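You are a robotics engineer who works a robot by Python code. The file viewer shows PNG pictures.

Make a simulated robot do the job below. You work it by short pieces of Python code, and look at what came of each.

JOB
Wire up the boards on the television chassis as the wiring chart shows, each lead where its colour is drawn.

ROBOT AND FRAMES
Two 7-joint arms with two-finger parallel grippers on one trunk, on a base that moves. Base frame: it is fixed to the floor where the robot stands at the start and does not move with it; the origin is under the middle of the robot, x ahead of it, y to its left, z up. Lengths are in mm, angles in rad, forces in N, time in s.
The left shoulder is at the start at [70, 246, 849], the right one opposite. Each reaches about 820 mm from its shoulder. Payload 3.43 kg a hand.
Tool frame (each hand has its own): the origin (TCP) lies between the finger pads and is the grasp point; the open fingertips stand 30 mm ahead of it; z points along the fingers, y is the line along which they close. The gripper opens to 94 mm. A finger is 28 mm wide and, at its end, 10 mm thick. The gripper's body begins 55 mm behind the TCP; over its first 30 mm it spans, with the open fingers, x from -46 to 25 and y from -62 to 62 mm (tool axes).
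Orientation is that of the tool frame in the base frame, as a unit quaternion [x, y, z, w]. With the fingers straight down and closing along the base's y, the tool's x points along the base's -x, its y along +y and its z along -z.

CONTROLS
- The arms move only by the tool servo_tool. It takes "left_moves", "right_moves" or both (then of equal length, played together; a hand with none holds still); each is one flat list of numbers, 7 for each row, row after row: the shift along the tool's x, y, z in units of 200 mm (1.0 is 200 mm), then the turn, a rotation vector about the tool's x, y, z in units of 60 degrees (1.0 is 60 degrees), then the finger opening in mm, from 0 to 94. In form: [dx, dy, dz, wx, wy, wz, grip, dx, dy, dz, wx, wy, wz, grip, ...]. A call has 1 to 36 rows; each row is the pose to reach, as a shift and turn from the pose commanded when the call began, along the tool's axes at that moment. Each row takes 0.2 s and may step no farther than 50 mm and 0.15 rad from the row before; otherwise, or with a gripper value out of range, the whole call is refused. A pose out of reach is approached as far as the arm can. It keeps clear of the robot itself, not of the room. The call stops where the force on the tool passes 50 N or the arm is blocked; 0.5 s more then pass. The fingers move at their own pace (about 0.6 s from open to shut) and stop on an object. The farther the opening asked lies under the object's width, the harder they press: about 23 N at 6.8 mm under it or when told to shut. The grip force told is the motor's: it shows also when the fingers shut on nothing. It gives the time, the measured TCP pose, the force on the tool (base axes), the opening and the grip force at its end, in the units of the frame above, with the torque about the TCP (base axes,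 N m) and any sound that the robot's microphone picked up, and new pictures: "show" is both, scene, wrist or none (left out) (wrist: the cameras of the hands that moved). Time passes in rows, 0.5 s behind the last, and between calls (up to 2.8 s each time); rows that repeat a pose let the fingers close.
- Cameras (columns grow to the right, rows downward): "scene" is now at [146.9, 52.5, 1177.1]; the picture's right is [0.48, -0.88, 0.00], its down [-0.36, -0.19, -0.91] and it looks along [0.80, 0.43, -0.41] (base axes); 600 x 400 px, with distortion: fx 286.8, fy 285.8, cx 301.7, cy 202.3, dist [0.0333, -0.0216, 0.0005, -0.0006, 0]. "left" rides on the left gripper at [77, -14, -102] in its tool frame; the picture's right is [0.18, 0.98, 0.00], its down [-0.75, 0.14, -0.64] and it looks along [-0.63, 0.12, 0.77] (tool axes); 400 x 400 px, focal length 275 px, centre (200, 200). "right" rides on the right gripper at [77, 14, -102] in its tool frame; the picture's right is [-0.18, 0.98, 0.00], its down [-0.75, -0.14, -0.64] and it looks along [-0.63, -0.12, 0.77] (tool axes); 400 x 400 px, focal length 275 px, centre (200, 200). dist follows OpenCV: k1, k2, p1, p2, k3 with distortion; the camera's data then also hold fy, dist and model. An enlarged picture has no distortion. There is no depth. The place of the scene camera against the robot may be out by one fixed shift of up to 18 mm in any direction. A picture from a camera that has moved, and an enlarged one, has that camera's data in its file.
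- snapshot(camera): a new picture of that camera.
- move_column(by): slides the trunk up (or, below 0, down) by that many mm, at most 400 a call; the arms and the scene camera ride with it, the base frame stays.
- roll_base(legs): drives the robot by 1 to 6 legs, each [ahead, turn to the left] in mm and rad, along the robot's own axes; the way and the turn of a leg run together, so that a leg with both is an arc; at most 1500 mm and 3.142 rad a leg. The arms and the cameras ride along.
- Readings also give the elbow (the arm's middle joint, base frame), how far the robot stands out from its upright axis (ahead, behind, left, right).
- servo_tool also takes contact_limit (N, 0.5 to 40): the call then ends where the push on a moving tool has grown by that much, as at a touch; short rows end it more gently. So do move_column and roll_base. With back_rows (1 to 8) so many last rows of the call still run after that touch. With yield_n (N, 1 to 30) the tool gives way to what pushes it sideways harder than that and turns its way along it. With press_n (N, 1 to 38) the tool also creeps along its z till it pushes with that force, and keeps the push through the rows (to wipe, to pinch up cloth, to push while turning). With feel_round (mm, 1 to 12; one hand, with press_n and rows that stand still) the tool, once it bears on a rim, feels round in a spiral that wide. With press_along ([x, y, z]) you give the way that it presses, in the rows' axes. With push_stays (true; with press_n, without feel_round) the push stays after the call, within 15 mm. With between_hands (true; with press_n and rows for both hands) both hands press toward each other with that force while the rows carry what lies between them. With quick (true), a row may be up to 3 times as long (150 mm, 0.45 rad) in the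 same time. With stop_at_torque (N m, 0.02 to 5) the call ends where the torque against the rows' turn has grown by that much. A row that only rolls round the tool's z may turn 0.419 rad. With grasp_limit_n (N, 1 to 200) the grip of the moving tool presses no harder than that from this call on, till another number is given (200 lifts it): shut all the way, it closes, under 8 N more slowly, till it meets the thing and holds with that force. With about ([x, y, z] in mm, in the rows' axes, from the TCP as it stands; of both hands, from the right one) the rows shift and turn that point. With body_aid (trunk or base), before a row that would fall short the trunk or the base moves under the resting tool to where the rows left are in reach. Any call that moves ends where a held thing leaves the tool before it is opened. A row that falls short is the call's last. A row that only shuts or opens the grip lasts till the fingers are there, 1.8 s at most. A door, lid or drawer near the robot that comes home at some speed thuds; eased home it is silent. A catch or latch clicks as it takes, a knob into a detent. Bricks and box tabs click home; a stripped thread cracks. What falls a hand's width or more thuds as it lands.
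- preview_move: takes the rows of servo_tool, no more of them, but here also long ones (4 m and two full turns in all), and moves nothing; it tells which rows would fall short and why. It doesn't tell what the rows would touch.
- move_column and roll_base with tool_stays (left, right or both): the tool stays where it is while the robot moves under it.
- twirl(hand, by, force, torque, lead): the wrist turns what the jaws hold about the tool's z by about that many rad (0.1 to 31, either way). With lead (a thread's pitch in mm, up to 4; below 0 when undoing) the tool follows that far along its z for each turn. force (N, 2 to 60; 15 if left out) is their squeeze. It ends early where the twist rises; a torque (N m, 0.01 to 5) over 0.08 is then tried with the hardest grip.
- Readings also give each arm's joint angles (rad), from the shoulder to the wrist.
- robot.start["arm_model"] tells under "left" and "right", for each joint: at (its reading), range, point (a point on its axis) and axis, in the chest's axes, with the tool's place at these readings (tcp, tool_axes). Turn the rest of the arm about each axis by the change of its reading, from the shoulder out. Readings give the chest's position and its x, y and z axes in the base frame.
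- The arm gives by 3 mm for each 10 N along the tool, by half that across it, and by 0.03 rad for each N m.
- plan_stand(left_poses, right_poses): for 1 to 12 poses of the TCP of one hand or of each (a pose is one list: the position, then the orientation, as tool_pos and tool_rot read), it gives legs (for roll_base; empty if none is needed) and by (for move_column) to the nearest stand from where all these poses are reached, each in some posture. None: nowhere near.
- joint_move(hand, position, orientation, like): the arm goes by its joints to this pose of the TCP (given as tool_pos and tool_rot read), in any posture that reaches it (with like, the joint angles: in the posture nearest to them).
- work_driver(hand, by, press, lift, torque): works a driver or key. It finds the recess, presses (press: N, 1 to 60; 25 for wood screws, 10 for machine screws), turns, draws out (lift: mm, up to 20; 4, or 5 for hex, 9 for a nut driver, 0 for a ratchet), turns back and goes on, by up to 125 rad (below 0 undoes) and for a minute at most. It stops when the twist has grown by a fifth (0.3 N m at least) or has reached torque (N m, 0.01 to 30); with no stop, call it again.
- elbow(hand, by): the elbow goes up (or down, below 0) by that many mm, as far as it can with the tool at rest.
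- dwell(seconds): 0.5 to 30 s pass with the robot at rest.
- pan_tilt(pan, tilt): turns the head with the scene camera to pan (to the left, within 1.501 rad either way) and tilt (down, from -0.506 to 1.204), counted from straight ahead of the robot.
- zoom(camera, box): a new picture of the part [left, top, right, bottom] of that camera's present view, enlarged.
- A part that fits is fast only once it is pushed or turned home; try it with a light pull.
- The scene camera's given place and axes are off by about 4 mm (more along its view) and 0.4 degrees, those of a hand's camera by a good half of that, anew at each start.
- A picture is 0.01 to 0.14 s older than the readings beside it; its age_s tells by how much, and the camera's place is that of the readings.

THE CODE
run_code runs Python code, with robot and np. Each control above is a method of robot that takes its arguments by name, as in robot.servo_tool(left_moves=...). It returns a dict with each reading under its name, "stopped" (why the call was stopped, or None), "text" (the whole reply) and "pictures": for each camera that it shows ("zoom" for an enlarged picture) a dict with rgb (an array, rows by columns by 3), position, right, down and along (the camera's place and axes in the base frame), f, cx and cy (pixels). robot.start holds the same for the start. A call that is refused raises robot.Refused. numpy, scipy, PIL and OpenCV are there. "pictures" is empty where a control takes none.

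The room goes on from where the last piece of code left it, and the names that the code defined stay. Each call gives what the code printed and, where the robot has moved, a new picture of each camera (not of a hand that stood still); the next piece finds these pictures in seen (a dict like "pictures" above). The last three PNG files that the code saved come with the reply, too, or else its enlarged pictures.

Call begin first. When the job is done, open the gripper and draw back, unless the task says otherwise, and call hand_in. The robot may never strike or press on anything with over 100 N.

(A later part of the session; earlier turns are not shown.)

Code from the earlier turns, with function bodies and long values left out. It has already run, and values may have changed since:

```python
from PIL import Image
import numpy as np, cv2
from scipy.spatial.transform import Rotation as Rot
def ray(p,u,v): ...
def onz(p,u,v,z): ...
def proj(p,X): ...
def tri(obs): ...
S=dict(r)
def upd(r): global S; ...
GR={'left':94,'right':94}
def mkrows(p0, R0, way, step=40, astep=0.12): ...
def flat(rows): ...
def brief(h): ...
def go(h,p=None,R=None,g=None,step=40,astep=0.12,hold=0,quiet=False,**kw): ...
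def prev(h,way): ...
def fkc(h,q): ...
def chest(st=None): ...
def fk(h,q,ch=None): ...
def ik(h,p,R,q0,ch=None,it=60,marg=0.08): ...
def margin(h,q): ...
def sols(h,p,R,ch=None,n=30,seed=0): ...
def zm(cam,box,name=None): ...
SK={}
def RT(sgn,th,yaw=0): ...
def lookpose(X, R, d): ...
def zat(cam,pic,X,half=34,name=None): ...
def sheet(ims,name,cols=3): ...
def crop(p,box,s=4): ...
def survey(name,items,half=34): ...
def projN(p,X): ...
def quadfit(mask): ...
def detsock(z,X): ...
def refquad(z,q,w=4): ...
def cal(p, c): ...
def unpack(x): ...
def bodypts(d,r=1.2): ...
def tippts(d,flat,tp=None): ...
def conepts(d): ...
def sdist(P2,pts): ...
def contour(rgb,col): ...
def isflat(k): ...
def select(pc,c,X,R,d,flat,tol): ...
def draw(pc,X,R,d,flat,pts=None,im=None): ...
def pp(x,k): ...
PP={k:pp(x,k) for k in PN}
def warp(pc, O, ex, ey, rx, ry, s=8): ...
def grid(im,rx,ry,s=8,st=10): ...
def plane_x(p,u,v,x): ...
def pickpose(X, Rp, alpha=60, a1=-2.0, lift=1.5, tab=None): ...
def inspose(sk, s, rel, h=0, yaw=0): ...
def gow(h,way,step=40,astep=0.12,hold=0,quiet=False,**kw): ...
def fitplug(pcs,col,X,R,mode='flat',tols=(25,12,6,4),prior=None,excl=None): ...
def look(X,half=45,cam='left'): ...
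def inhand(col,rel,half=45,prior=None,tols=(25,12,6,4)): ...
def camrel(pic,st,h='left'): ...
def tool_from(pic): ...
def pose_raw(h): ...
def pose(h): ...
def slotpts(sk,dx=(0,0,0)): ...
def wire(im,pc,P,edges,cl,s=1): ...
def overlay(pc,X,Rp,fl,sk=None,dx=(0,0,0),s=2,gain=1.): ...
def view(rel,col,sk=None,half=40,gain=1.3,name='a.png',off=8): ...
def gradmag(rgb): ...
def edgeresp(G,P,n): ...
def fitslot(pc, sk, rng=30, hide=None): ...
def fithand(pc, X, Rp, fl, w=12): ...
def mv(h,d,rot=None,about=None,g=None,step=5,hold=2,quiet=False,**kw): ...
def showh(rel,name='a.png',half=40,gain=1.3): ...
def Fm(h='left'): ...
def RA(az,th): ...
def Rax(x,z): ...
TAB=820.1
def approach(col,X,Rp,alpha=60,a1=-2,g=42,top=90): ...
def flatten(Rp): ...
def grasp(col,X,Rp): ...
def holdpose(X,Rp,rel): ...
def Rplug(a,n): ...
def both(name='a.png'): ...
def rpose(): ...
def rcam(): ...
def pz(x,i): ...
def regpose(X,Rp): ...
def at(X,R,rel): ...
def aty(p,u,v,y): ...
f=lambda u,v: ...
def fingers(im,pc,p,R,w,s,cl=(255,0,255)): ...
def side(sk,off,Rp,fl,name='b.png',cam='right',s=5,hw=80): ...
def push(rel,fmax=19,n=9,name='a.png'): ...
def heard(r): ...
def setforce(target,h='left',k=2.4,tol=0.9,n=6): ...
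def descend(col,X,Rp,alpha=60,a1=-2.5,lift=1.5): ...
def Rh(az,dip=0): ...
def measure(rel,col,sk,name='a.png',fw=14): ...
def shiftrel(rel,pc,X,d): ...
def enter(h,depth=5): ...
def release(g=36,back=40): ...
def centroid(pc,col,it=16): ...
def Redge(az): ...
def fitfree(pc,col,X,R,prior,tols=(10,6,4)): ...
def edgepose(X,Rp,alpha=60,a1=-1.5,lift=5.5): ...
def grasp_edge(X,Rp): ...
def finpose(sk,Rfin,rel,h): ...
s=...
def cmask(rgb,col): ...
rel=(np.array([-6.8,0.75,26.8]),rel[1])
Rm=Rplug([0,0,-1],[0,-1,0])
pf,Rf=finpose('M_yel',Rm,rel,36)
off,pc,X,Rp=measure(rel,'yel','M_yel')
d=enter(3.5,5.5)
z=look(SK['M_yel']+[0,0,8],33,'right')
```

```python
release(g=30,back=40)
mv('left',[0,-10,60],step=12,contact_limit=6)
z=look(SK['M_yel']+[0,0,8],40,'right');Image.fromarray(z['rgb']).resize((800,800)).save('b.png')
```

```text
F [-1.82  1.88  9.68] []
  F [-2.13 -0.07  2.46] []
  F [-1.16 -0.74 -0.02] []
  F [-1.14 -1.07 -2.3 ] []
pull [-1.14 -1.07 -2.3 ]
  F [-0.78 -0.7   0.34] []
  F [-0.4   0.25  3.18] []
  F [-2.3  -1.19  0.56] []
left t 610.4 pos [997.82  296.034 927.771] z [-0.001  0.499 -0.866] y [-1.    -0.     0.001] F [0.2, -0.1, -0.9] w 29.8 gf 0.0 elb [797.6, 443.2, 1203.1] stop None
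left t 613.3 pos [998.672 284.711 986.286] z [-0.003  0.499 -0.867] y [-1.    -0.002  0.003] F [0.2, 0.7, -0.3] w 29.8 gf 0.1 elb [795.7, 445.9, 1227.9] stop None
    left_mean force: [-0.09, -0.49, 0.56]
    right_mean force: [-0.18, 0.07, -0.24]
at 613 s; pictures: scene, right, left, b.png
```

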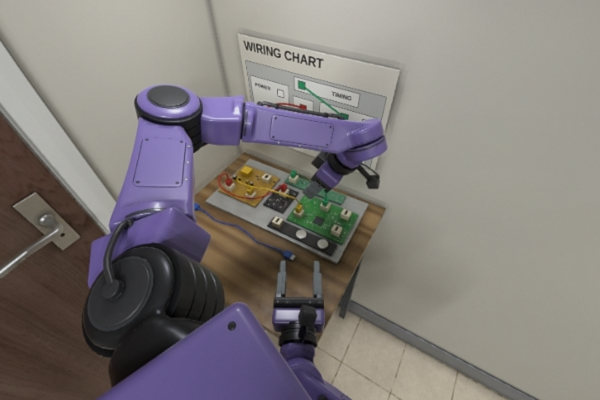

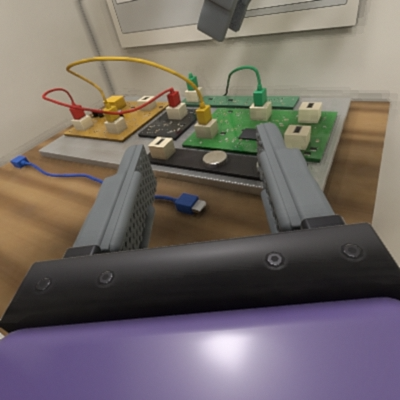

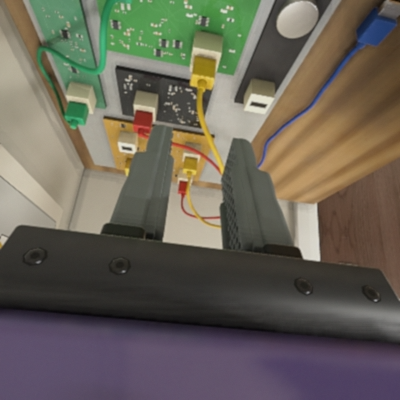

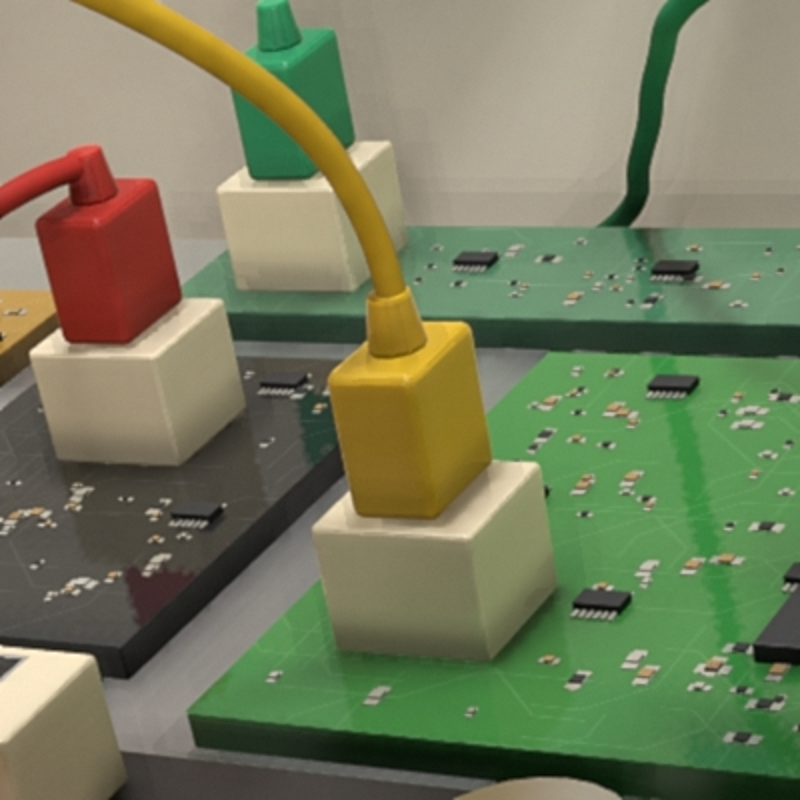

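```python
zs=look(np.array([950,520,880.]),130,'scene'); zr=look(np.array([950,520,880.]),130,'right')
print(zs['rgb'].shape,zr['rgb'].shape)
Image.fromarray(zs['rgb']).save('a.png');Image.fromarray(zr['rgb']).save('b.png')
def cmask(im,col):
    hsv=cv2.cvtColor(im,cv2.COLOR_RGB2HSV);H,Sa,V=[hsv[...,i].astype(int) for i in range(3)]
    if col=='red': return ((H<6)|(H>172))&(Sa>140)&(V>50)
    if col=='blu': return (H>103)&(H<120)&(Sa>120)&(V>40)
    if col=='yel': return (H>19)&(H<30)&(Sa>190)&(V>70)
G=np.stack(np.meshgrid(np.arange(860,1080,2.),np.arange(380,680,2.),np.arange(835,1000,2.),indexing='ij'),-1).reshape(-1,3)
ok=np.ones(len(G),bool)
for z in (zs,zr):
    m=cv2.dilate(cmask(z['rgb'],'red').astype(np.uint8),np.ones((7,7)))
    uv=np.round(projN(z,G)).astype(int);ins=(uv[:,0]>=0)&(uv[:,0]<m.shape[1])&(uv[:,1]>=0)&(uv[:,1]<m.shape[0])
    o=np.zeros(len(G),bool);o[ins]=m[uv[ins,1],uv[ins,0]]>0;ok&=o
P=G[ok];print(len(P))
import matplotlib;matplotlib.use('Agg');import matplotlib.pyplot as plt
fig,ax=plt.subplots(1,2,figsize=(12,6));s=ax[0].scatter(P[:,0],P[:,1],c=P[:,2],s=3);plt.colorbar(s);ax[0].set_aspect('equal');ax[0].grid();s=ax[1].scatter(P[:,1],P[:,2],c=P[:,0],s=3);plt.colorbar(s);ax[1].set_aspect('equal');ax[1].grid();fig.savefig('c.png')
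```

```text
(396, 600, 3) (400, 400, 3)
20864
Traceback (most recent call last):
  File "code114", line 16, in <module>
    import matplotlib;matplotlib.use('Agg');import matplotlib.pyplot as plt
    ^^^^^^^^^^^^^^^^^
ModuleNotFoundError: No module named 'matplotlib'
at 613 s; pictures: a.png, b.png
```

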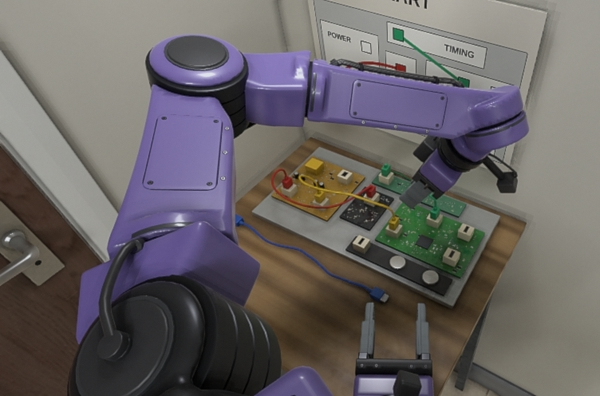

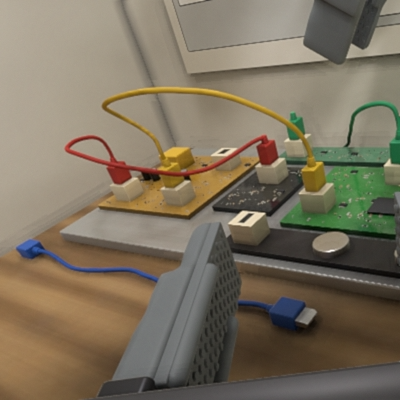

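```python
zr=look(np.array([950,520,890.]),85,'right')
print(prev('left',[([960,340,1060],RA(-90,-5),30),([900,480,1070],RA(-45,8),30)])['text'])
gow('left',[([960,340,1060],RA(-90,-5)),([900,480,1070],RA(-45,8))],step=25,astep=0.09,hold=2)
zl=look(np.array([950,520,890.]),85,'left')
Image.fromarray(zl['rgb']).resize((800,800)).save('a.png');Image.fromarray(zr['rgb']).resize((800,800)).save('b.png')
for col in ('red','yel'):
    ok=np.ones(len(G),bool)
    for z in (zl,zr):
        m=cmask(z['rgb'],col).astype(np.uint8)
        uv=np.round(projN(z,G)).astype(int);ins=(uv[:,0]>=0)&(uv[:,0]<m.shape[1])&(uv[:,1]>=0)&(uv[:,1]<m.shape[0])
        o=np.zeros(len(G),bool);o[ins]=m[uv[ins,1],uv[ins,0]]>0;ok&=o
    P=G[ok];print(col,len(P))
    for y0 in range(420,620,15):
        q=P[(P[:,1]>=y0)&(P[:,1]<y0+15)]
        if len(q): print(y0,'min x',q[q[:,0].argmin()])
```

```text
every row is in reach
left t 616.8 pos [ 899.2    481.035 1069.599] z [ 0.102 -0.1   -0.99 ] y [-0.711 -0.703 -0.002] F [0.0, 0.0, 0.3] w 29.8 gf 0.0 elb [573.2, 534.2, 1127.9] stop None
red 1809
435 min x [974. 448. 875.]
450 min x [948. 464. 887.]
465 min x [940. 472. 893.]
480 min x [926. 494. 905.]
495 min x [922. 504. 909.]
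510 min x [920. 520. 915.]
525 min x [922. 526. 915.]
540 min x [978. 554. 901.]
555 min x [940. 560. 909.]
570 min x [946. 570. 907.]
585 min x [966. 586. 893.]
yel 424
420 min x [936. 430. 883.]
435 min x [936. 436. 881.]
450 min x [938. 450. 931.]
465 min x [938. 466. 939.]
480 min x [978. 486. 909.]
495 min x [962. 506. 941.]
510 min x [966. 510. 933.]
at 617 s; pictures: scene, right, left, a.png, b.png
```

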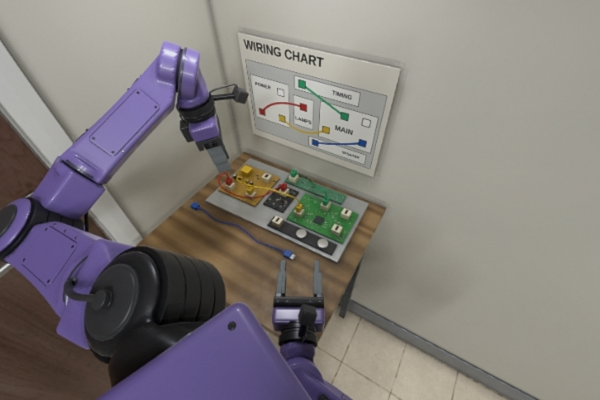

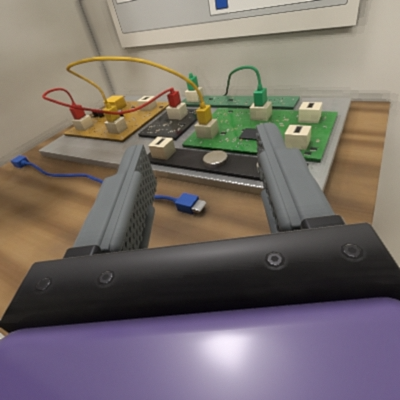

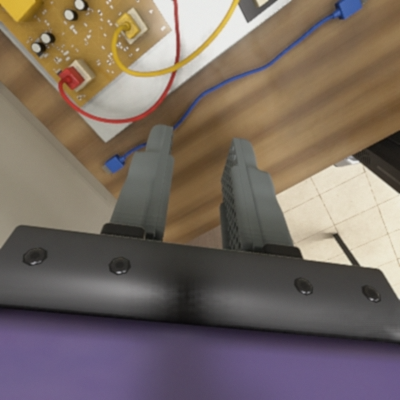

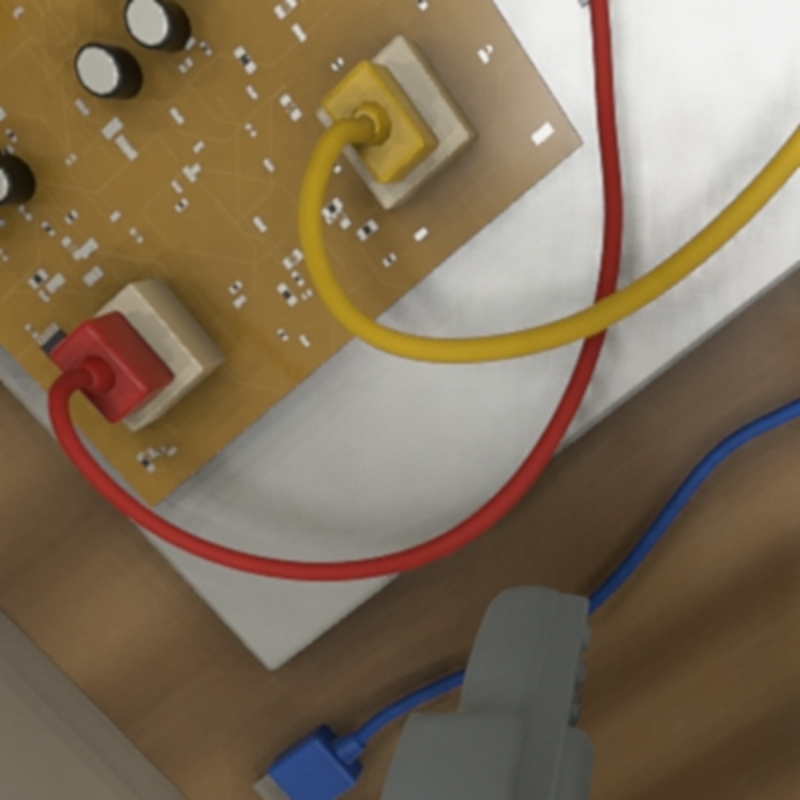

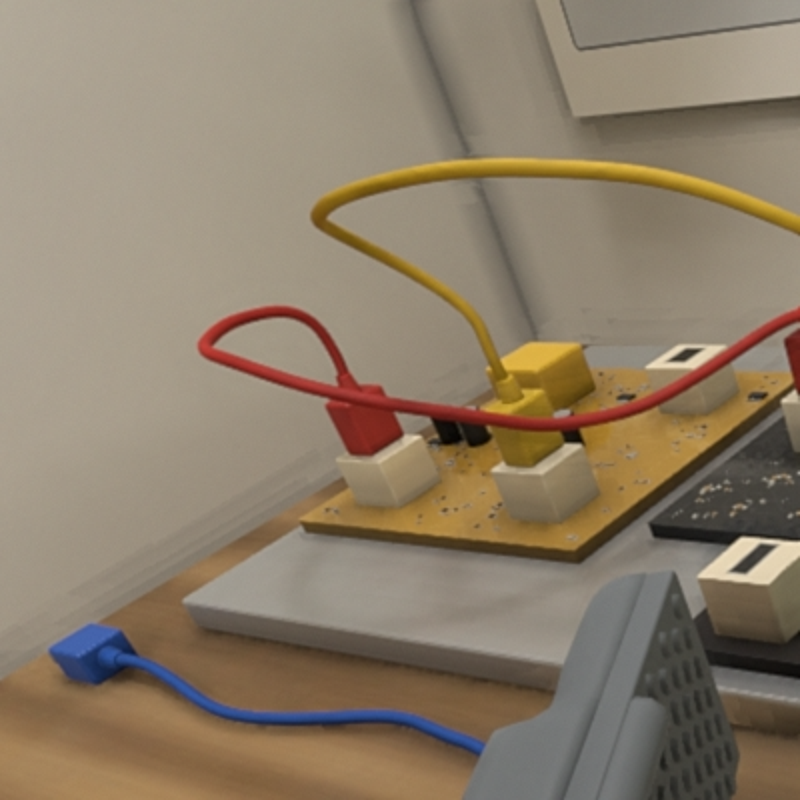

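```python
gow('right',[([770,60,970],Rh(38))],step=25,hold=2,contact_limit=8)
X,Rp=PP['bluL']
Rv=RA(-91,-14);zt=Rv.apply([0,0,1]);print(zt,TAB)
def steep(X,Rv,lift=2.0):
    zt=Rv.apply([0,0,1]);xt=Rv.apply([1,0,0]);c=np.array([X[0],X[1],TAB+lift+14*abs(xt[2])]);return c-30*zt
pv=steep(X,Rv);print(pv)
print(prev('left',[([870,580,1040],Rv,32),(pv+[0,0,90],Rv,32),(pv,Rv,32),(pv+[-85,-20,5],Rv,32)])['text'])
GR['left']=32
gow('left',[([870,580,1040],Rv)],step=20,astep=0.08,hold=1)
gow('left',[(pv+[0,0,90],Rv),(pv+[0,0,35],Rv)],step=10,hold=3,contact_limit=5)
pc=look(X,45);X,Rp,ims,x,e=fitplug([pc],'blu',X,Rp,prior=[20,20,2,.05,.05,.5]);print(X,Rp.apply([0,1,0]),e)
Image.fromarray(ims[0]).save('a.png')
```

```text
right t 623.9 pos [770.   60.  970.1] z [ 0.789  0.614 -0.005] y [ 0.614 -0.789  0.003] F [-0.3, 0.3, 0.1] w 60.3 gf 0.0 elb [555.9, -378.4, 1040.6] stop None
[ 0.004  0.242 -0.97 ] 820.1
[882.748 620.797 854.596]
every row is in reach
left t 626.8 pos [ 871.039  580.505 1038.005] z [ 0.006  0.245 -0.97 ] y [-1.     0.014 -0.003] F [0.1, 0.0, 0.0] w 32.0 gf 0.1 elb [535.7, 537.6, 1171.2] stop None
left t 633.8 pos [883.171 619.685 891.623] z [-0.002  0.24  -0.971] y [-1.     0.012  0.005] F [-1.2, -0.7, 0.4] w 32.0 gf 0.1 elb [550.6, 531.2, 1126.6] stop None
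[882.873 630.867 824.064] [ 0.012  1.    -0.024] 0.7105772058272599
at 634 s; pictures: scene, right, left, a.png
```

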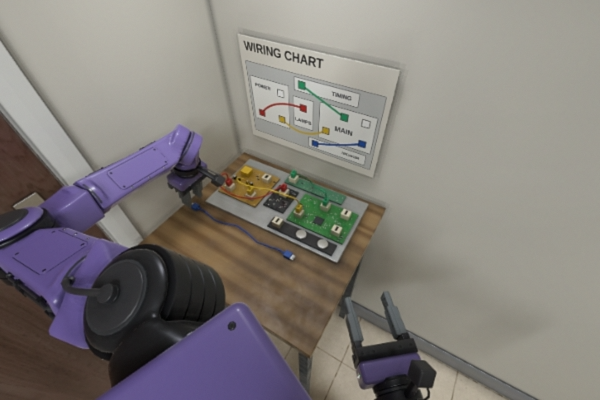

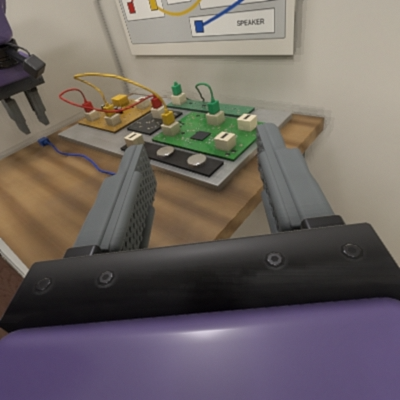

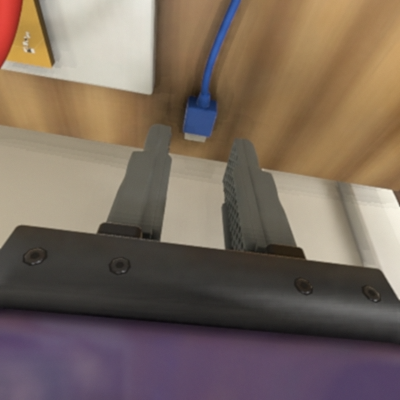

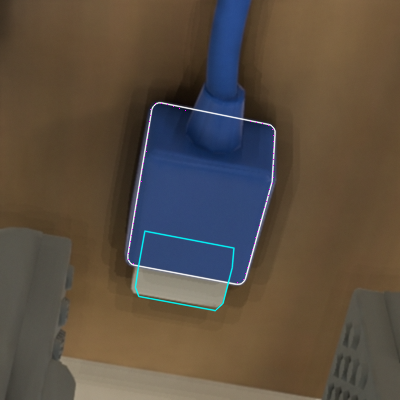

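```python
gow('left',[(pv+[0,0.5,1],Rv)],step=3,hold=2,contact_limit=3)
if not S['stopped']:
    mv('left',[0,0,0],g=22,hold=2,quiet=True);mv('left',[0,0,0],g=13,hold=4)
    if 15<S['left_width']<19.5:
        mv('left',[0,0,4],step=2,hold=1,quiet=True)
        gow('left',[(pv+[-90,-25,5],Rv)],step=5,hold=2,contact_limit=5)
```

```text
left t 637.0 pos [883.101 620.417 855.136] z [ 0.006  0.244 -0.97 ] y [-1.     0.021 -0.001] F [0.7, 0.3, 0.8] w 32.0 gf 0.0 elb [557.2, 529.0, 1118.0] stop None
left t 639.4 pos [882.749 620.328 854.643] z [ 0.007  0.244 -0.97 ] y [-1.     0.021 -0.002] F [-0.1, 0.3, 0.3] w 17.2 gf 13.7 elb [557.2, 529.0, 1118.0] stop None
    left_mean force: [0.43, 0.13, 0.49]
    right_mean force: [0.15, 0.0, -0.43]
left t 644.6 pos [794.432 594.598 860.118] z [ 0.007  0.245 -0.97 ] y [-1.     0.022 -0.002] F [0.6, -0.2, -0.2] w 17.2 gf 13.4 elb [471.2, 519.5, 1142.7] stop None
at 645 s; pictures: scene, left
```

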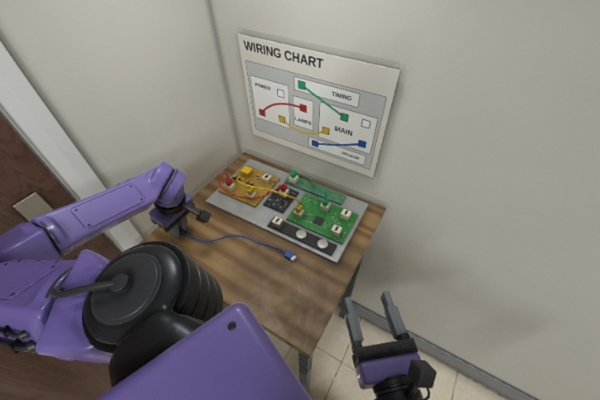

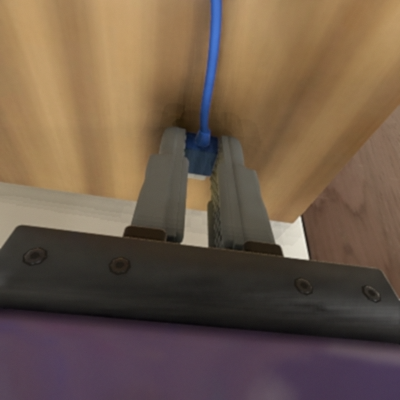

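```python
mv('left',[0,0,-4.3],step=1.5,hold=2,contact_limit=3)
mv('left',[0,0,0],g=32,hold=3,quiet=True)
mv('left',[0,0,70],step=12,hold=1,quiet=True)
X,Rp=PP['bluR']
Rv2=RA(-92,10);pv2=steep(X,Rv2)
print(prev('left',[(pv2+[-20,10,100],Rv2,32),(pv2,Rv2,32),(pv2+[-70,-15,5],Rv2,32)])['text'])
gow('left',[([820,420,960],Rv2),(pv2+[0,0,45],Rv2)],step=20,hold=3,contact_limit=6)
pc=look(X,45);X,Rp,ims,x,e=fitplug([pc],'blu',X,Rp,prior=[20,20,2,.05,.05,.5]);print(X,Rp.apply([0,1,0]),e)
Image.fromarray(ims[0]).save('a.png')
```

```text
left t 645.8 pos [793.431 595.257 855.652] z [ 0.007  0.244 -0.97 ] y [-1.     0.023 -0.001] F [0.0, -0.8, 0.0] w 17.2 gf 13.5 elb [476.6, 522.8, 1153.6] stop None
    left_mean force: [-0.01, -0.46, 0.03]
    right_mean force: [0.36, 0.48, -0.3]
every row is in reach
left t 662.3 pos [874.007 305.143 900.04 ] z [-0.007 -0.173 -0.985] y [-0.999  0.033  0.001] F [-0.7, 0.1, 0.8] w 32.2 gf 0.0 elb [610.1, 534.4, 1142.9] stop None
[872.477 295.994 825.014] [-0.068 -0.998  0.004] 0.5835620657941045
at 662 s; pictures: scene, left, a.png
```

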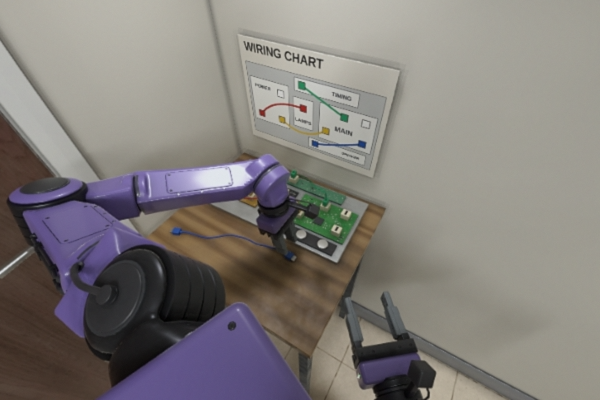

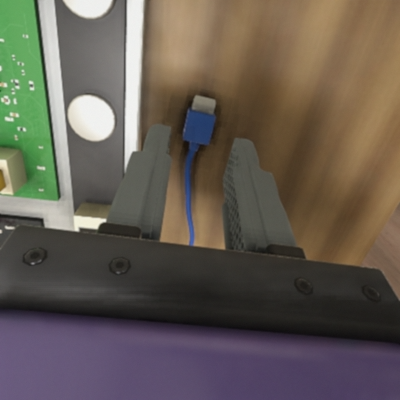

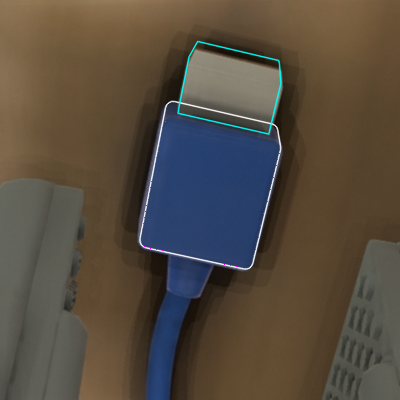

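```python
Rv2=RA(-94,10);pv2=steep(X,Rv2)
gow('left',[(pv2+[0,0,1],Rv2)],step=3,hold=2,contact_limit=3)
if not S['stopped']:
    mv('left',[0,0,0],g=22,hold=2,quiet=True);mv('left',[0,0,0],g=13,hold=4)
    if 15<S['left_width']<19.5:
        mv('left',[0,0,4],step=2,hold=1,quiet=True)
        gow('left',[(pv2+[-55,-12,5],RA(-89,10))],step=5,hold=2,contact_limit=5)
        mv('left',[0,0,-4.3],step=1.5,hold=2,contact_limit=3)
        mv('left',[0,0,0],g=36,hold=3,quiet=True)
        mv('left',[0,0,45],step=12,hold=3,quiet=True)
        X=X+[-55,-12,0];X[2]=826;Rp=Rot.from_rotvec([0,0,np.radians(5)])*flatten(Rp)
        pc=look(X,45);X,Rp,ims,x,e=fitplug([pc],'blu',X,Rp,prior=[20,20,2,.05,.05,.5]);print(X,Rp.apply([0,1,0]),e)
        Image.fromarray(ims[0]).save('a.png')
```

```text
left t 666.1 pos [873.44  300.281 854.39 ] z [-0.016 -0.174 -0.985] y [-0.998  0.069  0.004] F [0.7, 0.2, -0.2] w 32.2 gf 0.1 elb [629.0, 532.5, 1147.5] stop None
left t 668.5 pos [874.008 300.984 854.656] z [-0.018 -0.173 -0.985] y [-0.998  0.069  0.006] F [0.3, -0.4, 1.3] w 17.1 gf 13.3 elb [627.9, 534.2, 1145.2] stop None
    left_mean force: [0.01, -0.22, 0.14]
    right_mean force: [-0.02, -0.01, -0.12]
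left t 672.4 pos [818.737 288.197 859.551] z [ 0.009 -0.171 -0.985] y [-1.    -0.017 -0.006] F [0.5, 0.2, 0.1] w 17.1 gf 13.4 elb [572.4, 537.7, 1139.1] stop None
left t 673.6 pos [819.501 288.815 854.556] z [ 0.009 -0.169 -0.986] y [-1.    -0.016 -0.006] F [-0.4, 0.6, 0.1] w 17.1 gf 13.0 elb [580.0, 536.2, 1139.6] stop None
    left_mean force: [0.34, 0.18, -0.56]
    right_mean force: [-0.16, 0.16, 0.13]
[818.305 283.764 823.014] [-0.003 -1.     0.003] 0.5205296238909998
at 676 s; pictures: scene, left, a.png
```

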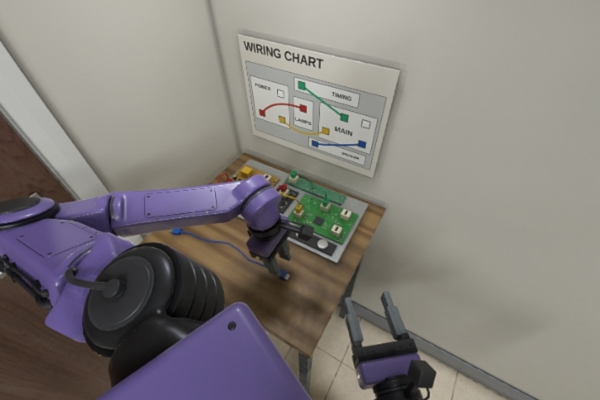

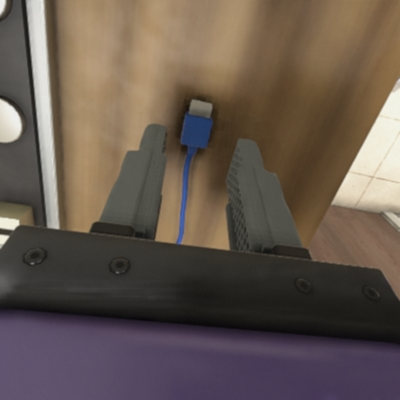

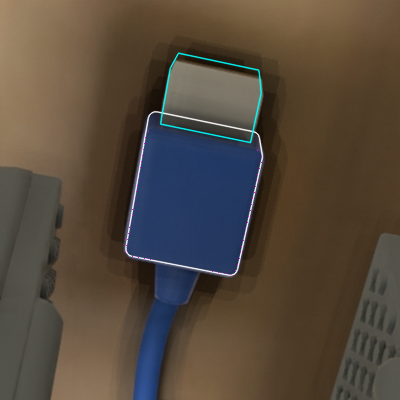

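```python
X[2]=826.5;Rp=flatten(Rp)
p,R=pickpose(X,Rp,60,-2.5,tab=TAB);print(p)
print(prev('left',[(p+[0,0,90],R,36),(p,R,36)])['text'])
X,Rp,im1=approach('blu',X,Rp,60,-2.5,g=36)
X,Rp,im2=descend('blu',X,flatten(Rp))
sheet([im1,im2],'a.png',2)
```

```text
[818.36  305.245 848.724]
every row is in reach
left t 679.3 pos [818.905 305.416 939.748] z [ 0.003 -0.866 -0.5  ] y [-1.    -0.005  0.003] F [0.4, -0.6, -0.2] w 36.0 gf 0.0 elb [493.9, 517.6, 1113.5] stop None
left t 682.5 pos [817.934 303.835 878.178] z [-0.008 -0.867 -0.498] y [-1.     0.007  0.004] F [-0.1, -0.7, -0.9] w 36.0 gf 0.0 elb [511.0, 516.1, 1098.8] stop None
plug [818.201 281.656 824.917] a [-0.009 -1.     0.   ] n [0.022 0.    1.   ] rms 0.91 [2.011, 2.347, 0.71, 1.97, 1.768, 1.431, -2.171]
left t 684.2 pos [819.636 304.118 855.69 ] z [-0.002 -0.868 -0.497] y [-1.     0.006 -0.008] F [0.2, 0.2, 0.0] w 36.0 gf 0.0 elb [519.0, 518.1, 1090.7] stop None
left t 686.2 pos [818.814 304.32  849.063] z [-0.01  -0.864 -0.503] y [-1.     0.013 -0.004] F [-0.1, 0.7, 0.2] w 36.0 gf 0.1 elb [525.6, 515.2, 1089.8] stop None
plug [818.206 282.257 824.822] a [-0.006 -1.    -0.   ] n [ 0.002 -0.     1.   ] rms 0.6 rel [-9.833  0.409 31.272] width axis in tool [0.009 1.    0.004]
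at 686 s; pictures: scene, left, a.png
```

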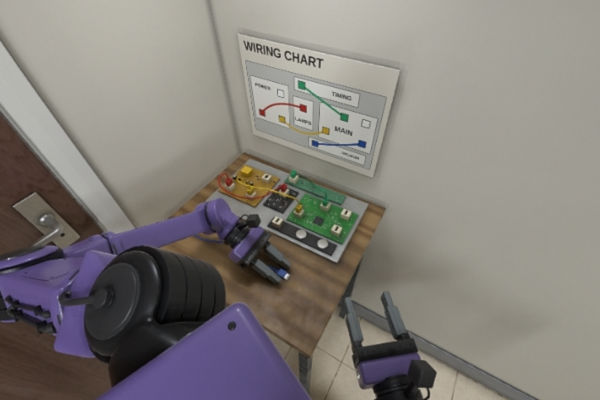

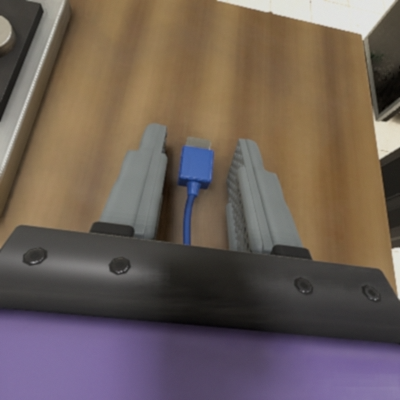

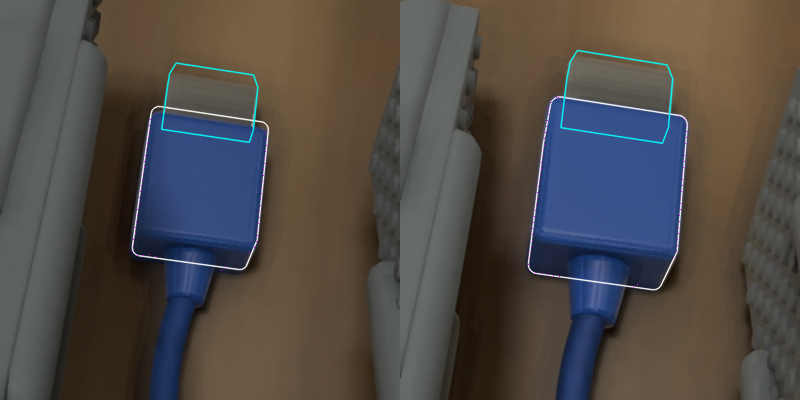

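```python
mv('left',[0,-1.5,0],step=1,hold=3,contact_limit=3,quiet=True)
rel=grasp('blu',X,Rp);print(rel[0])
mv('left',[0,0,30],step=5,hold=3,contact_limit=5)
pc,X,Rp=view(rel,'blu')
```

```text
before closing [-10.269   0.045  29.856] [0.007 1.    0.004] rms 0.59
left t 689.8 pos [820.476 303.54  847.025] z [-0.012 -0.868 -0.497] y [-1.     0.013  0.003] F [0.2, -0.7, -0.3] w 17.0 gf 23.5 elb [525.2, 513.5, 1089.2] stop None
    left_mean force: [0.12, -0.04, 0.4]
    right_mean force: [0.15, 0.15, 0.05]
[-10.269   0.4    29.856]
left t 691.8 pos [819.303 301.514 877.768] z [-0.016 -0.867 -0.497] y [-1.     0.015  0.006] F [-0.4, 0.5, -0.3] w 17.0 gf 23.1 elb [514.2, 516.7, 1094.8] stop None
    left_mean force: [-0.16, -0.21, -0.16]
    right_mean force: [-0.01, 0.06, -0.08]
plug [818.439 280.726 854.017] axis [-0.015 -1.     0.006] width [-1.     0.015  0.006] zoomf 1373.4 215.0 410.0
at 692 s; pictures: scene, left, a.png
```

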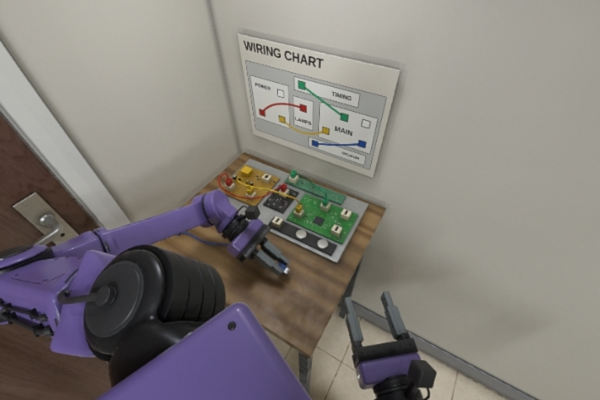

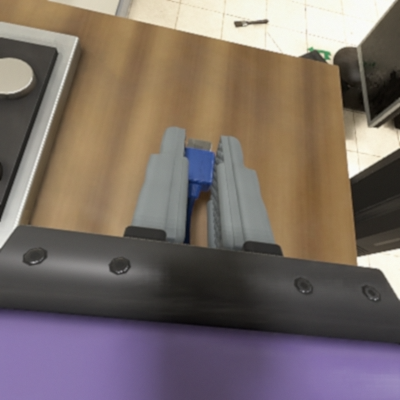

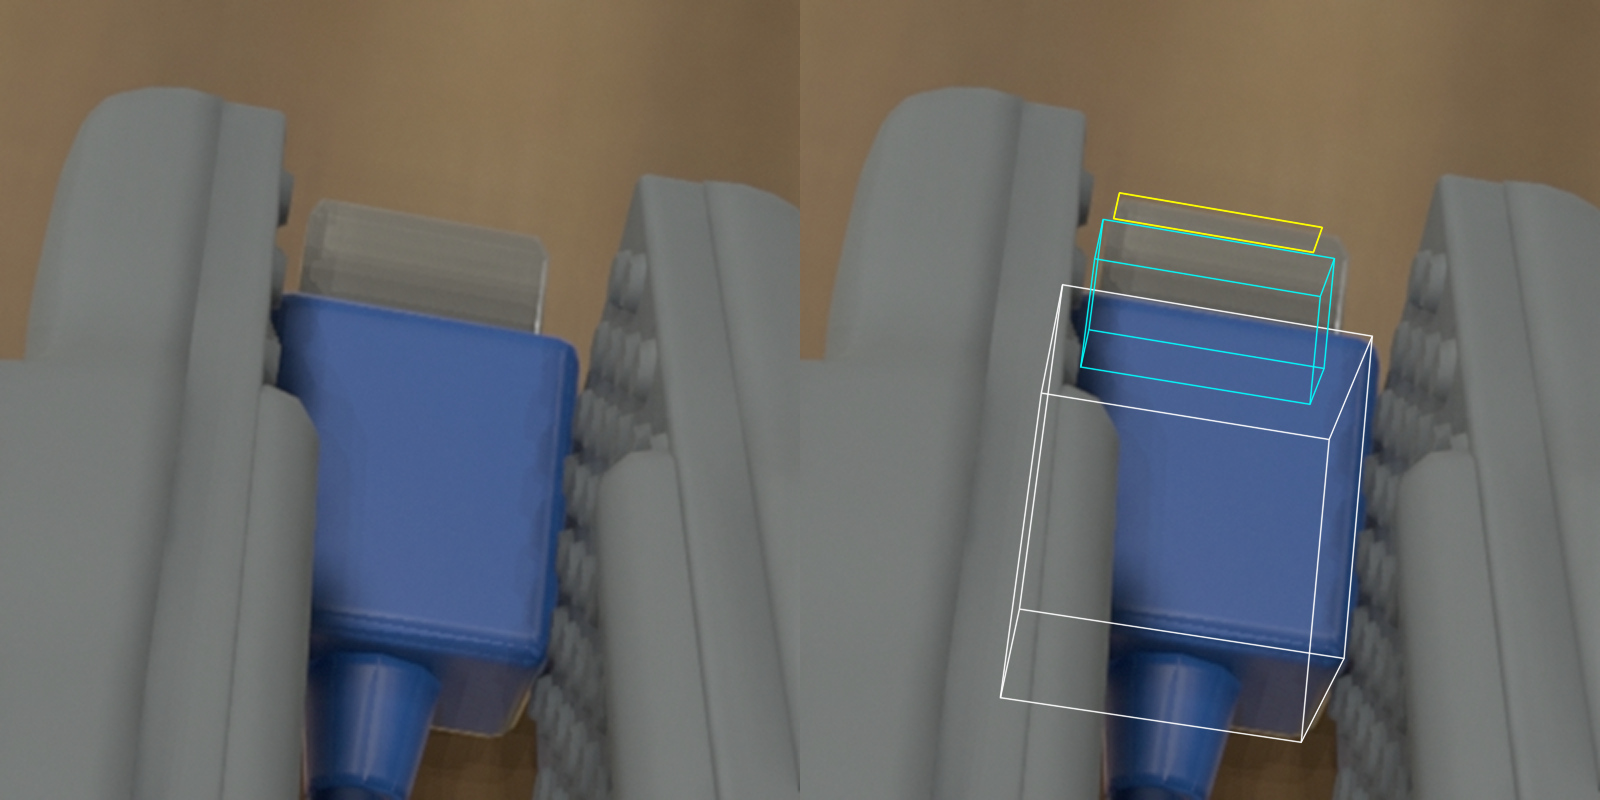

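```python
rel=(np.array([-8.7,0.9,27.6]),rel[1])
pf,Rf=finpose('S_blu',Rm,rel,32);print(pf)
print(prev('left',[([860,335,945],RA(-90,35),0),([915,345,960],RA(-90,0),0),(pf+[0,0,30],Rf,0),(pf+[0,0,-25],Rf,0)])['text'])
gow('left',[([860,335,945],RA(-90,35)),([915,345,960],RA(-90,0)),(pf+[0,0,30],Rf)],step=15,astep=0.07,hold=2,contact_limit=8)
print(prev('right',[([760,240,925],Rh(32),60)])['text'])
gow('right',[([760,240,925],Rh(32))],step=20,hold=2,contact_limit=8)
```

```text
[940.032 348.737 910.247]
every row is in reach
left t 700.1 pos [939.102 349.03  939.69 ] z [ 0.003  0.509 -0.861] y [-1.    -0.004 -0.005] F [-0.8, 0.3, -0.3] w 17.0 gf 23.1 elb [730.4, 500.5, 1191.0] stop None
every row is in reach
right t 708.1 pos [759.1 240.2 925.2] z [0.848 0.53  0.   ] y [ 0.53  -0.848 -0.006] F [0.1, 0.4, 0.0] w 60.3 gf 0.1 elb [572.6, -190.9, 974.4] stop None
at 708 s; pictures: scene, right, left
```

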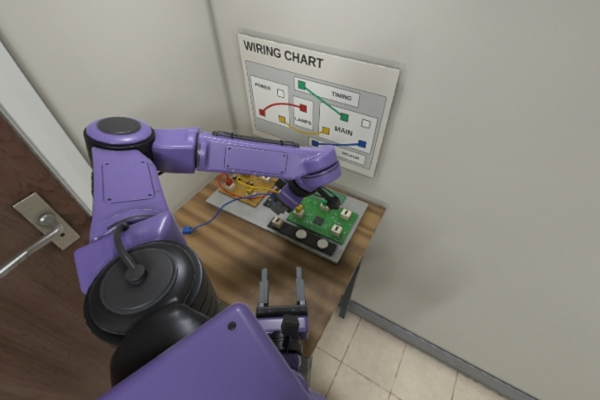

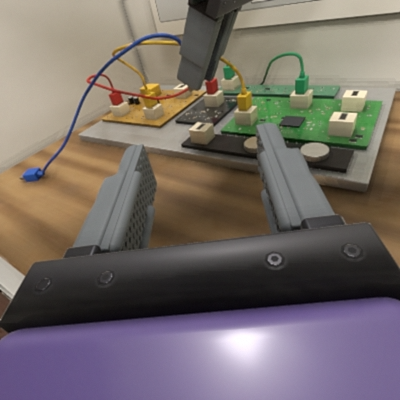

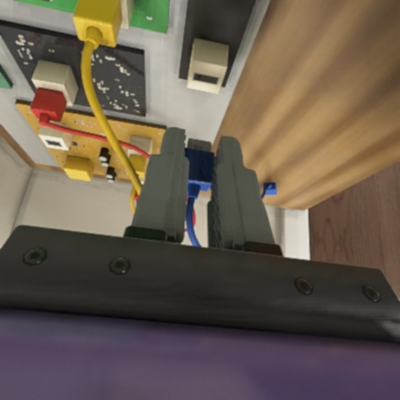

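```python
gow('left',[(pf,Rf)],step=6,hold=3,contact_limit=5)
off,pc,X,Rp=measure(rel,'blu','S_blu')
z=side('S_blu',off,Rp,True,name='b.png',s=4,hw=100)
print(z['position'],z['f'],z['right'],z['down'])
```

```text
left t 710.1 pos [940.557 348.475 911.507] z [-0.001  0.499 -0.867] y [-1.    -0.003 -0.   ] F [-0.6, -0.3, 0.1] w 17.0 gf 22.9 elb [737.4, 493.6, 1189.8] stop None
slot dx [ 0.619 -2.197 -0.92 ] rms 0.12 tip-slot [-0.151  1.785 13.95 ] los [-0.085  0.837 -0.54 ] axis [ 0.    -0.004 -1.   ] width [-1.    -0.003 -0.   ]
[ 681.3  173.9 1002.5] 1664.7 [ 0.522 -0.832 -0.189] [-0.621 -0.218 -0.753]
at 710 s; pictures: scene, right, left, a.png, b.png
```

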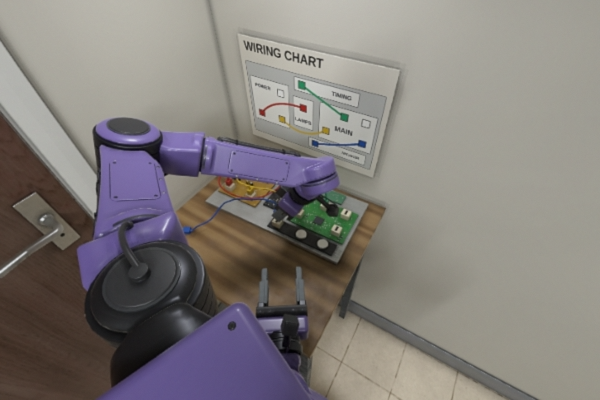

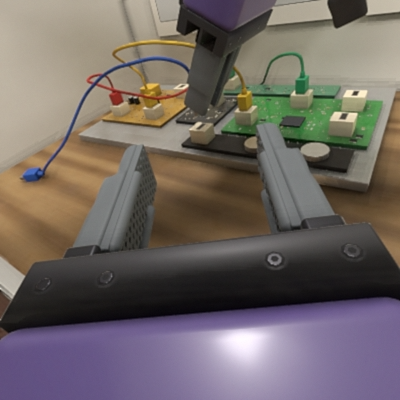

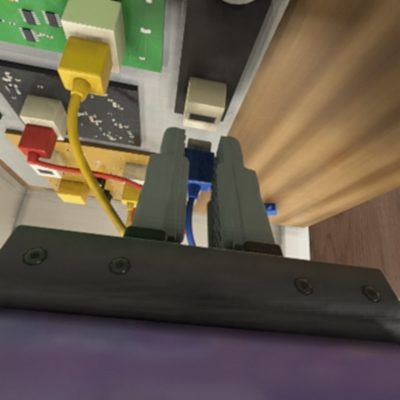

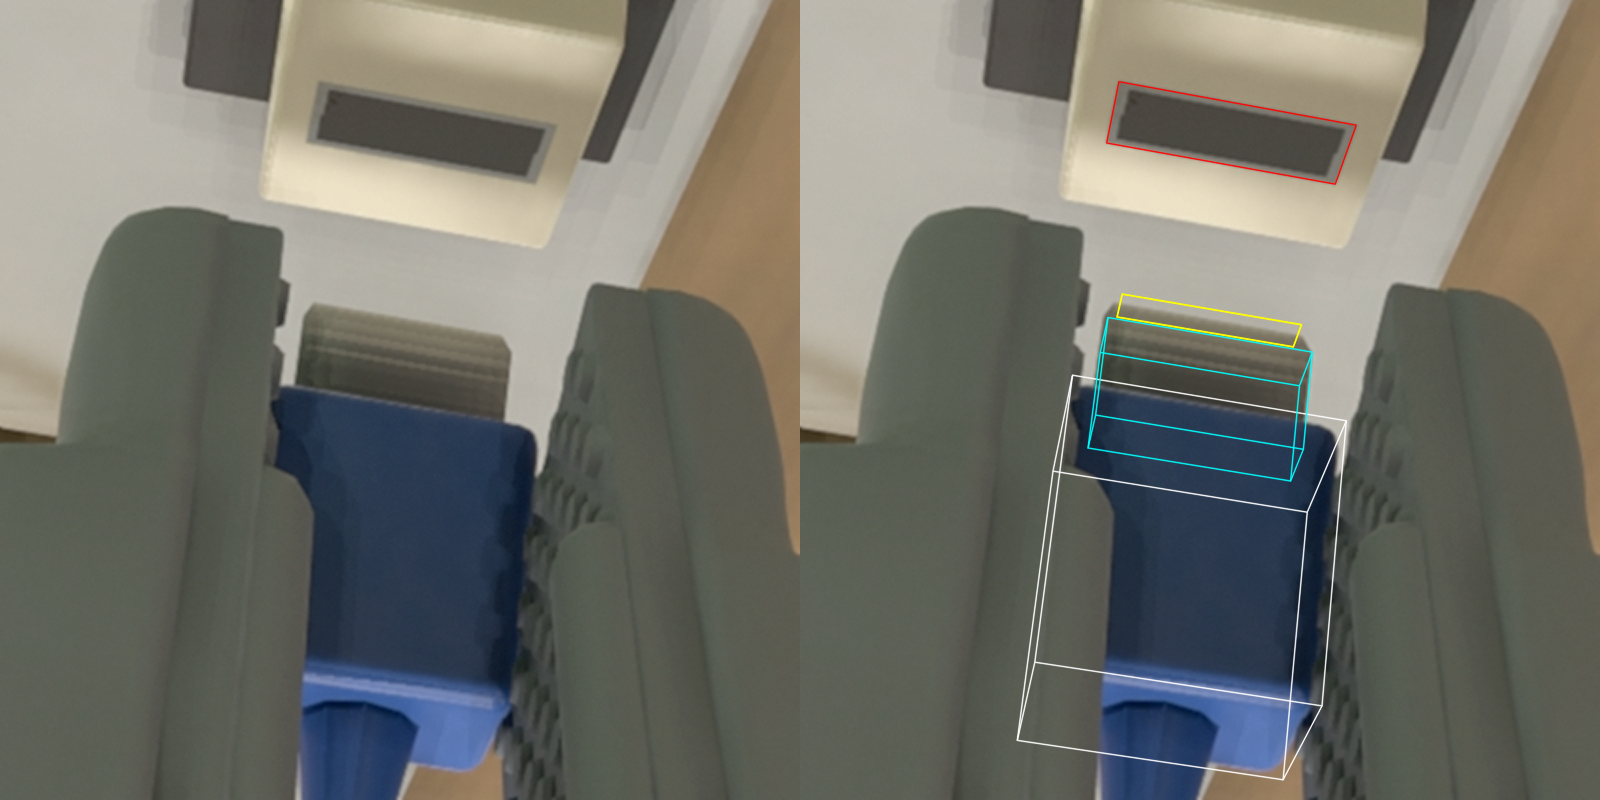

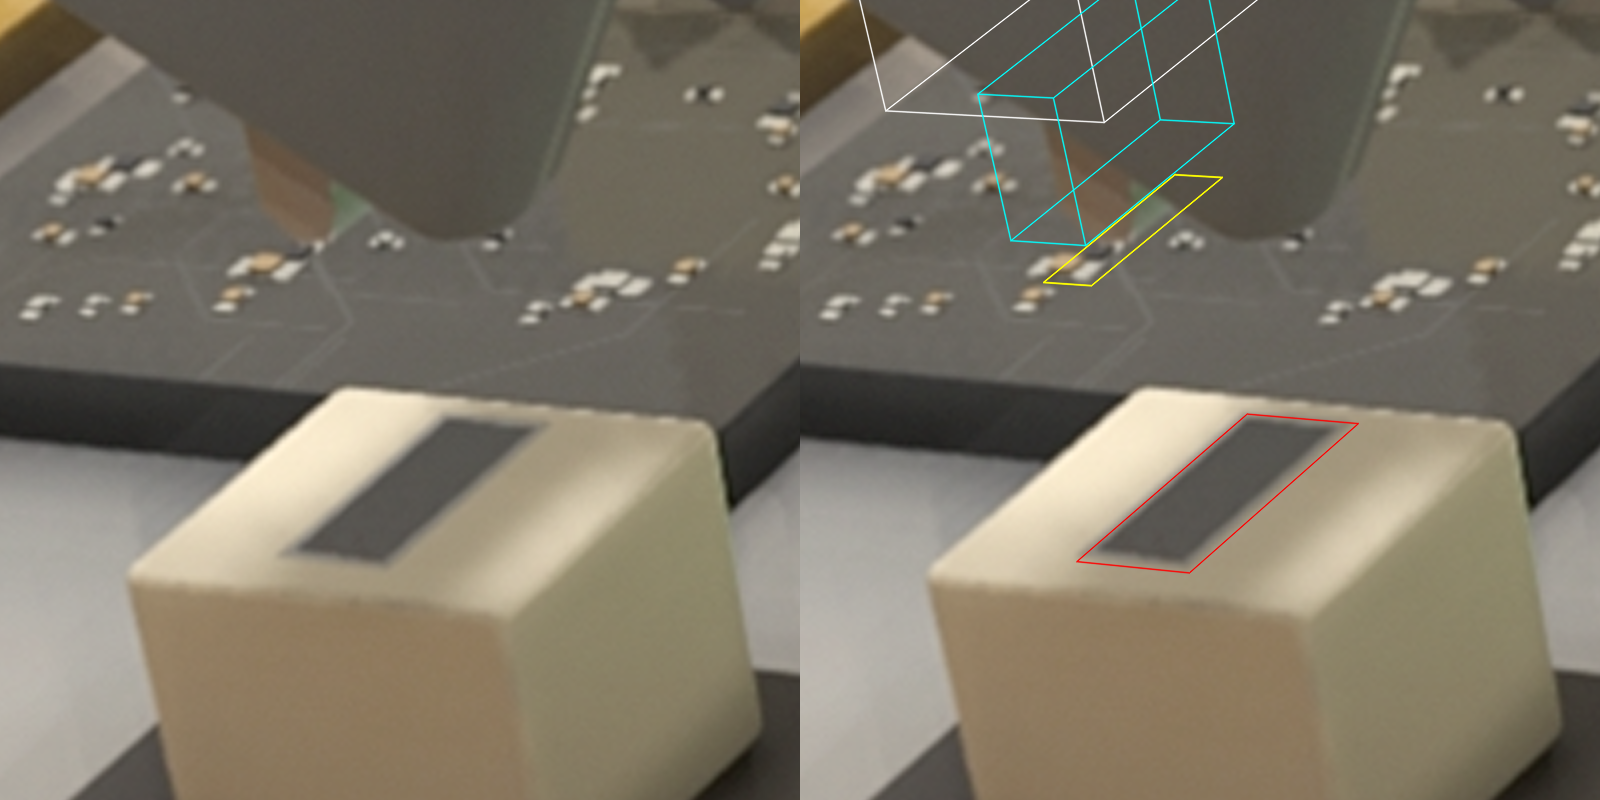

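```python
mv('left',[0.0,1.0,-11],step=2,hold=3,contact_limit=4)
off,pc,X,Rp=measure(rel,'blu','S_blu')
z=side('S_blu',np.array([0,0,4.5]),Rp,True,name='b.png',s=4,hw=100)
```

```text
left t 712.1 pos [939.71  351.015 899.136] z [-0.003  0.498 -0.867] y [-1.    -0.005  0.001] F [0.0, 0.4, 0.3] w 17.0 gf 23.1 elb [740.3, 494.5, 1188.6] stop None
    left_mean force: [0.17, 0.39, -0.92]
    right_mean force: [0.11, 0.57, 0.15]
slot dx [-0.036 -0.726 -1.719] rms 0.2 tip-slot [-0.417  2.823  2.364] los [-0.087  0.837 -0.54 ] axis [-0.001 -0.004 -1.   ] width [-1.    -0.005  0.001]
at 712 s; pictures: scene, left, a.png, b.png
```

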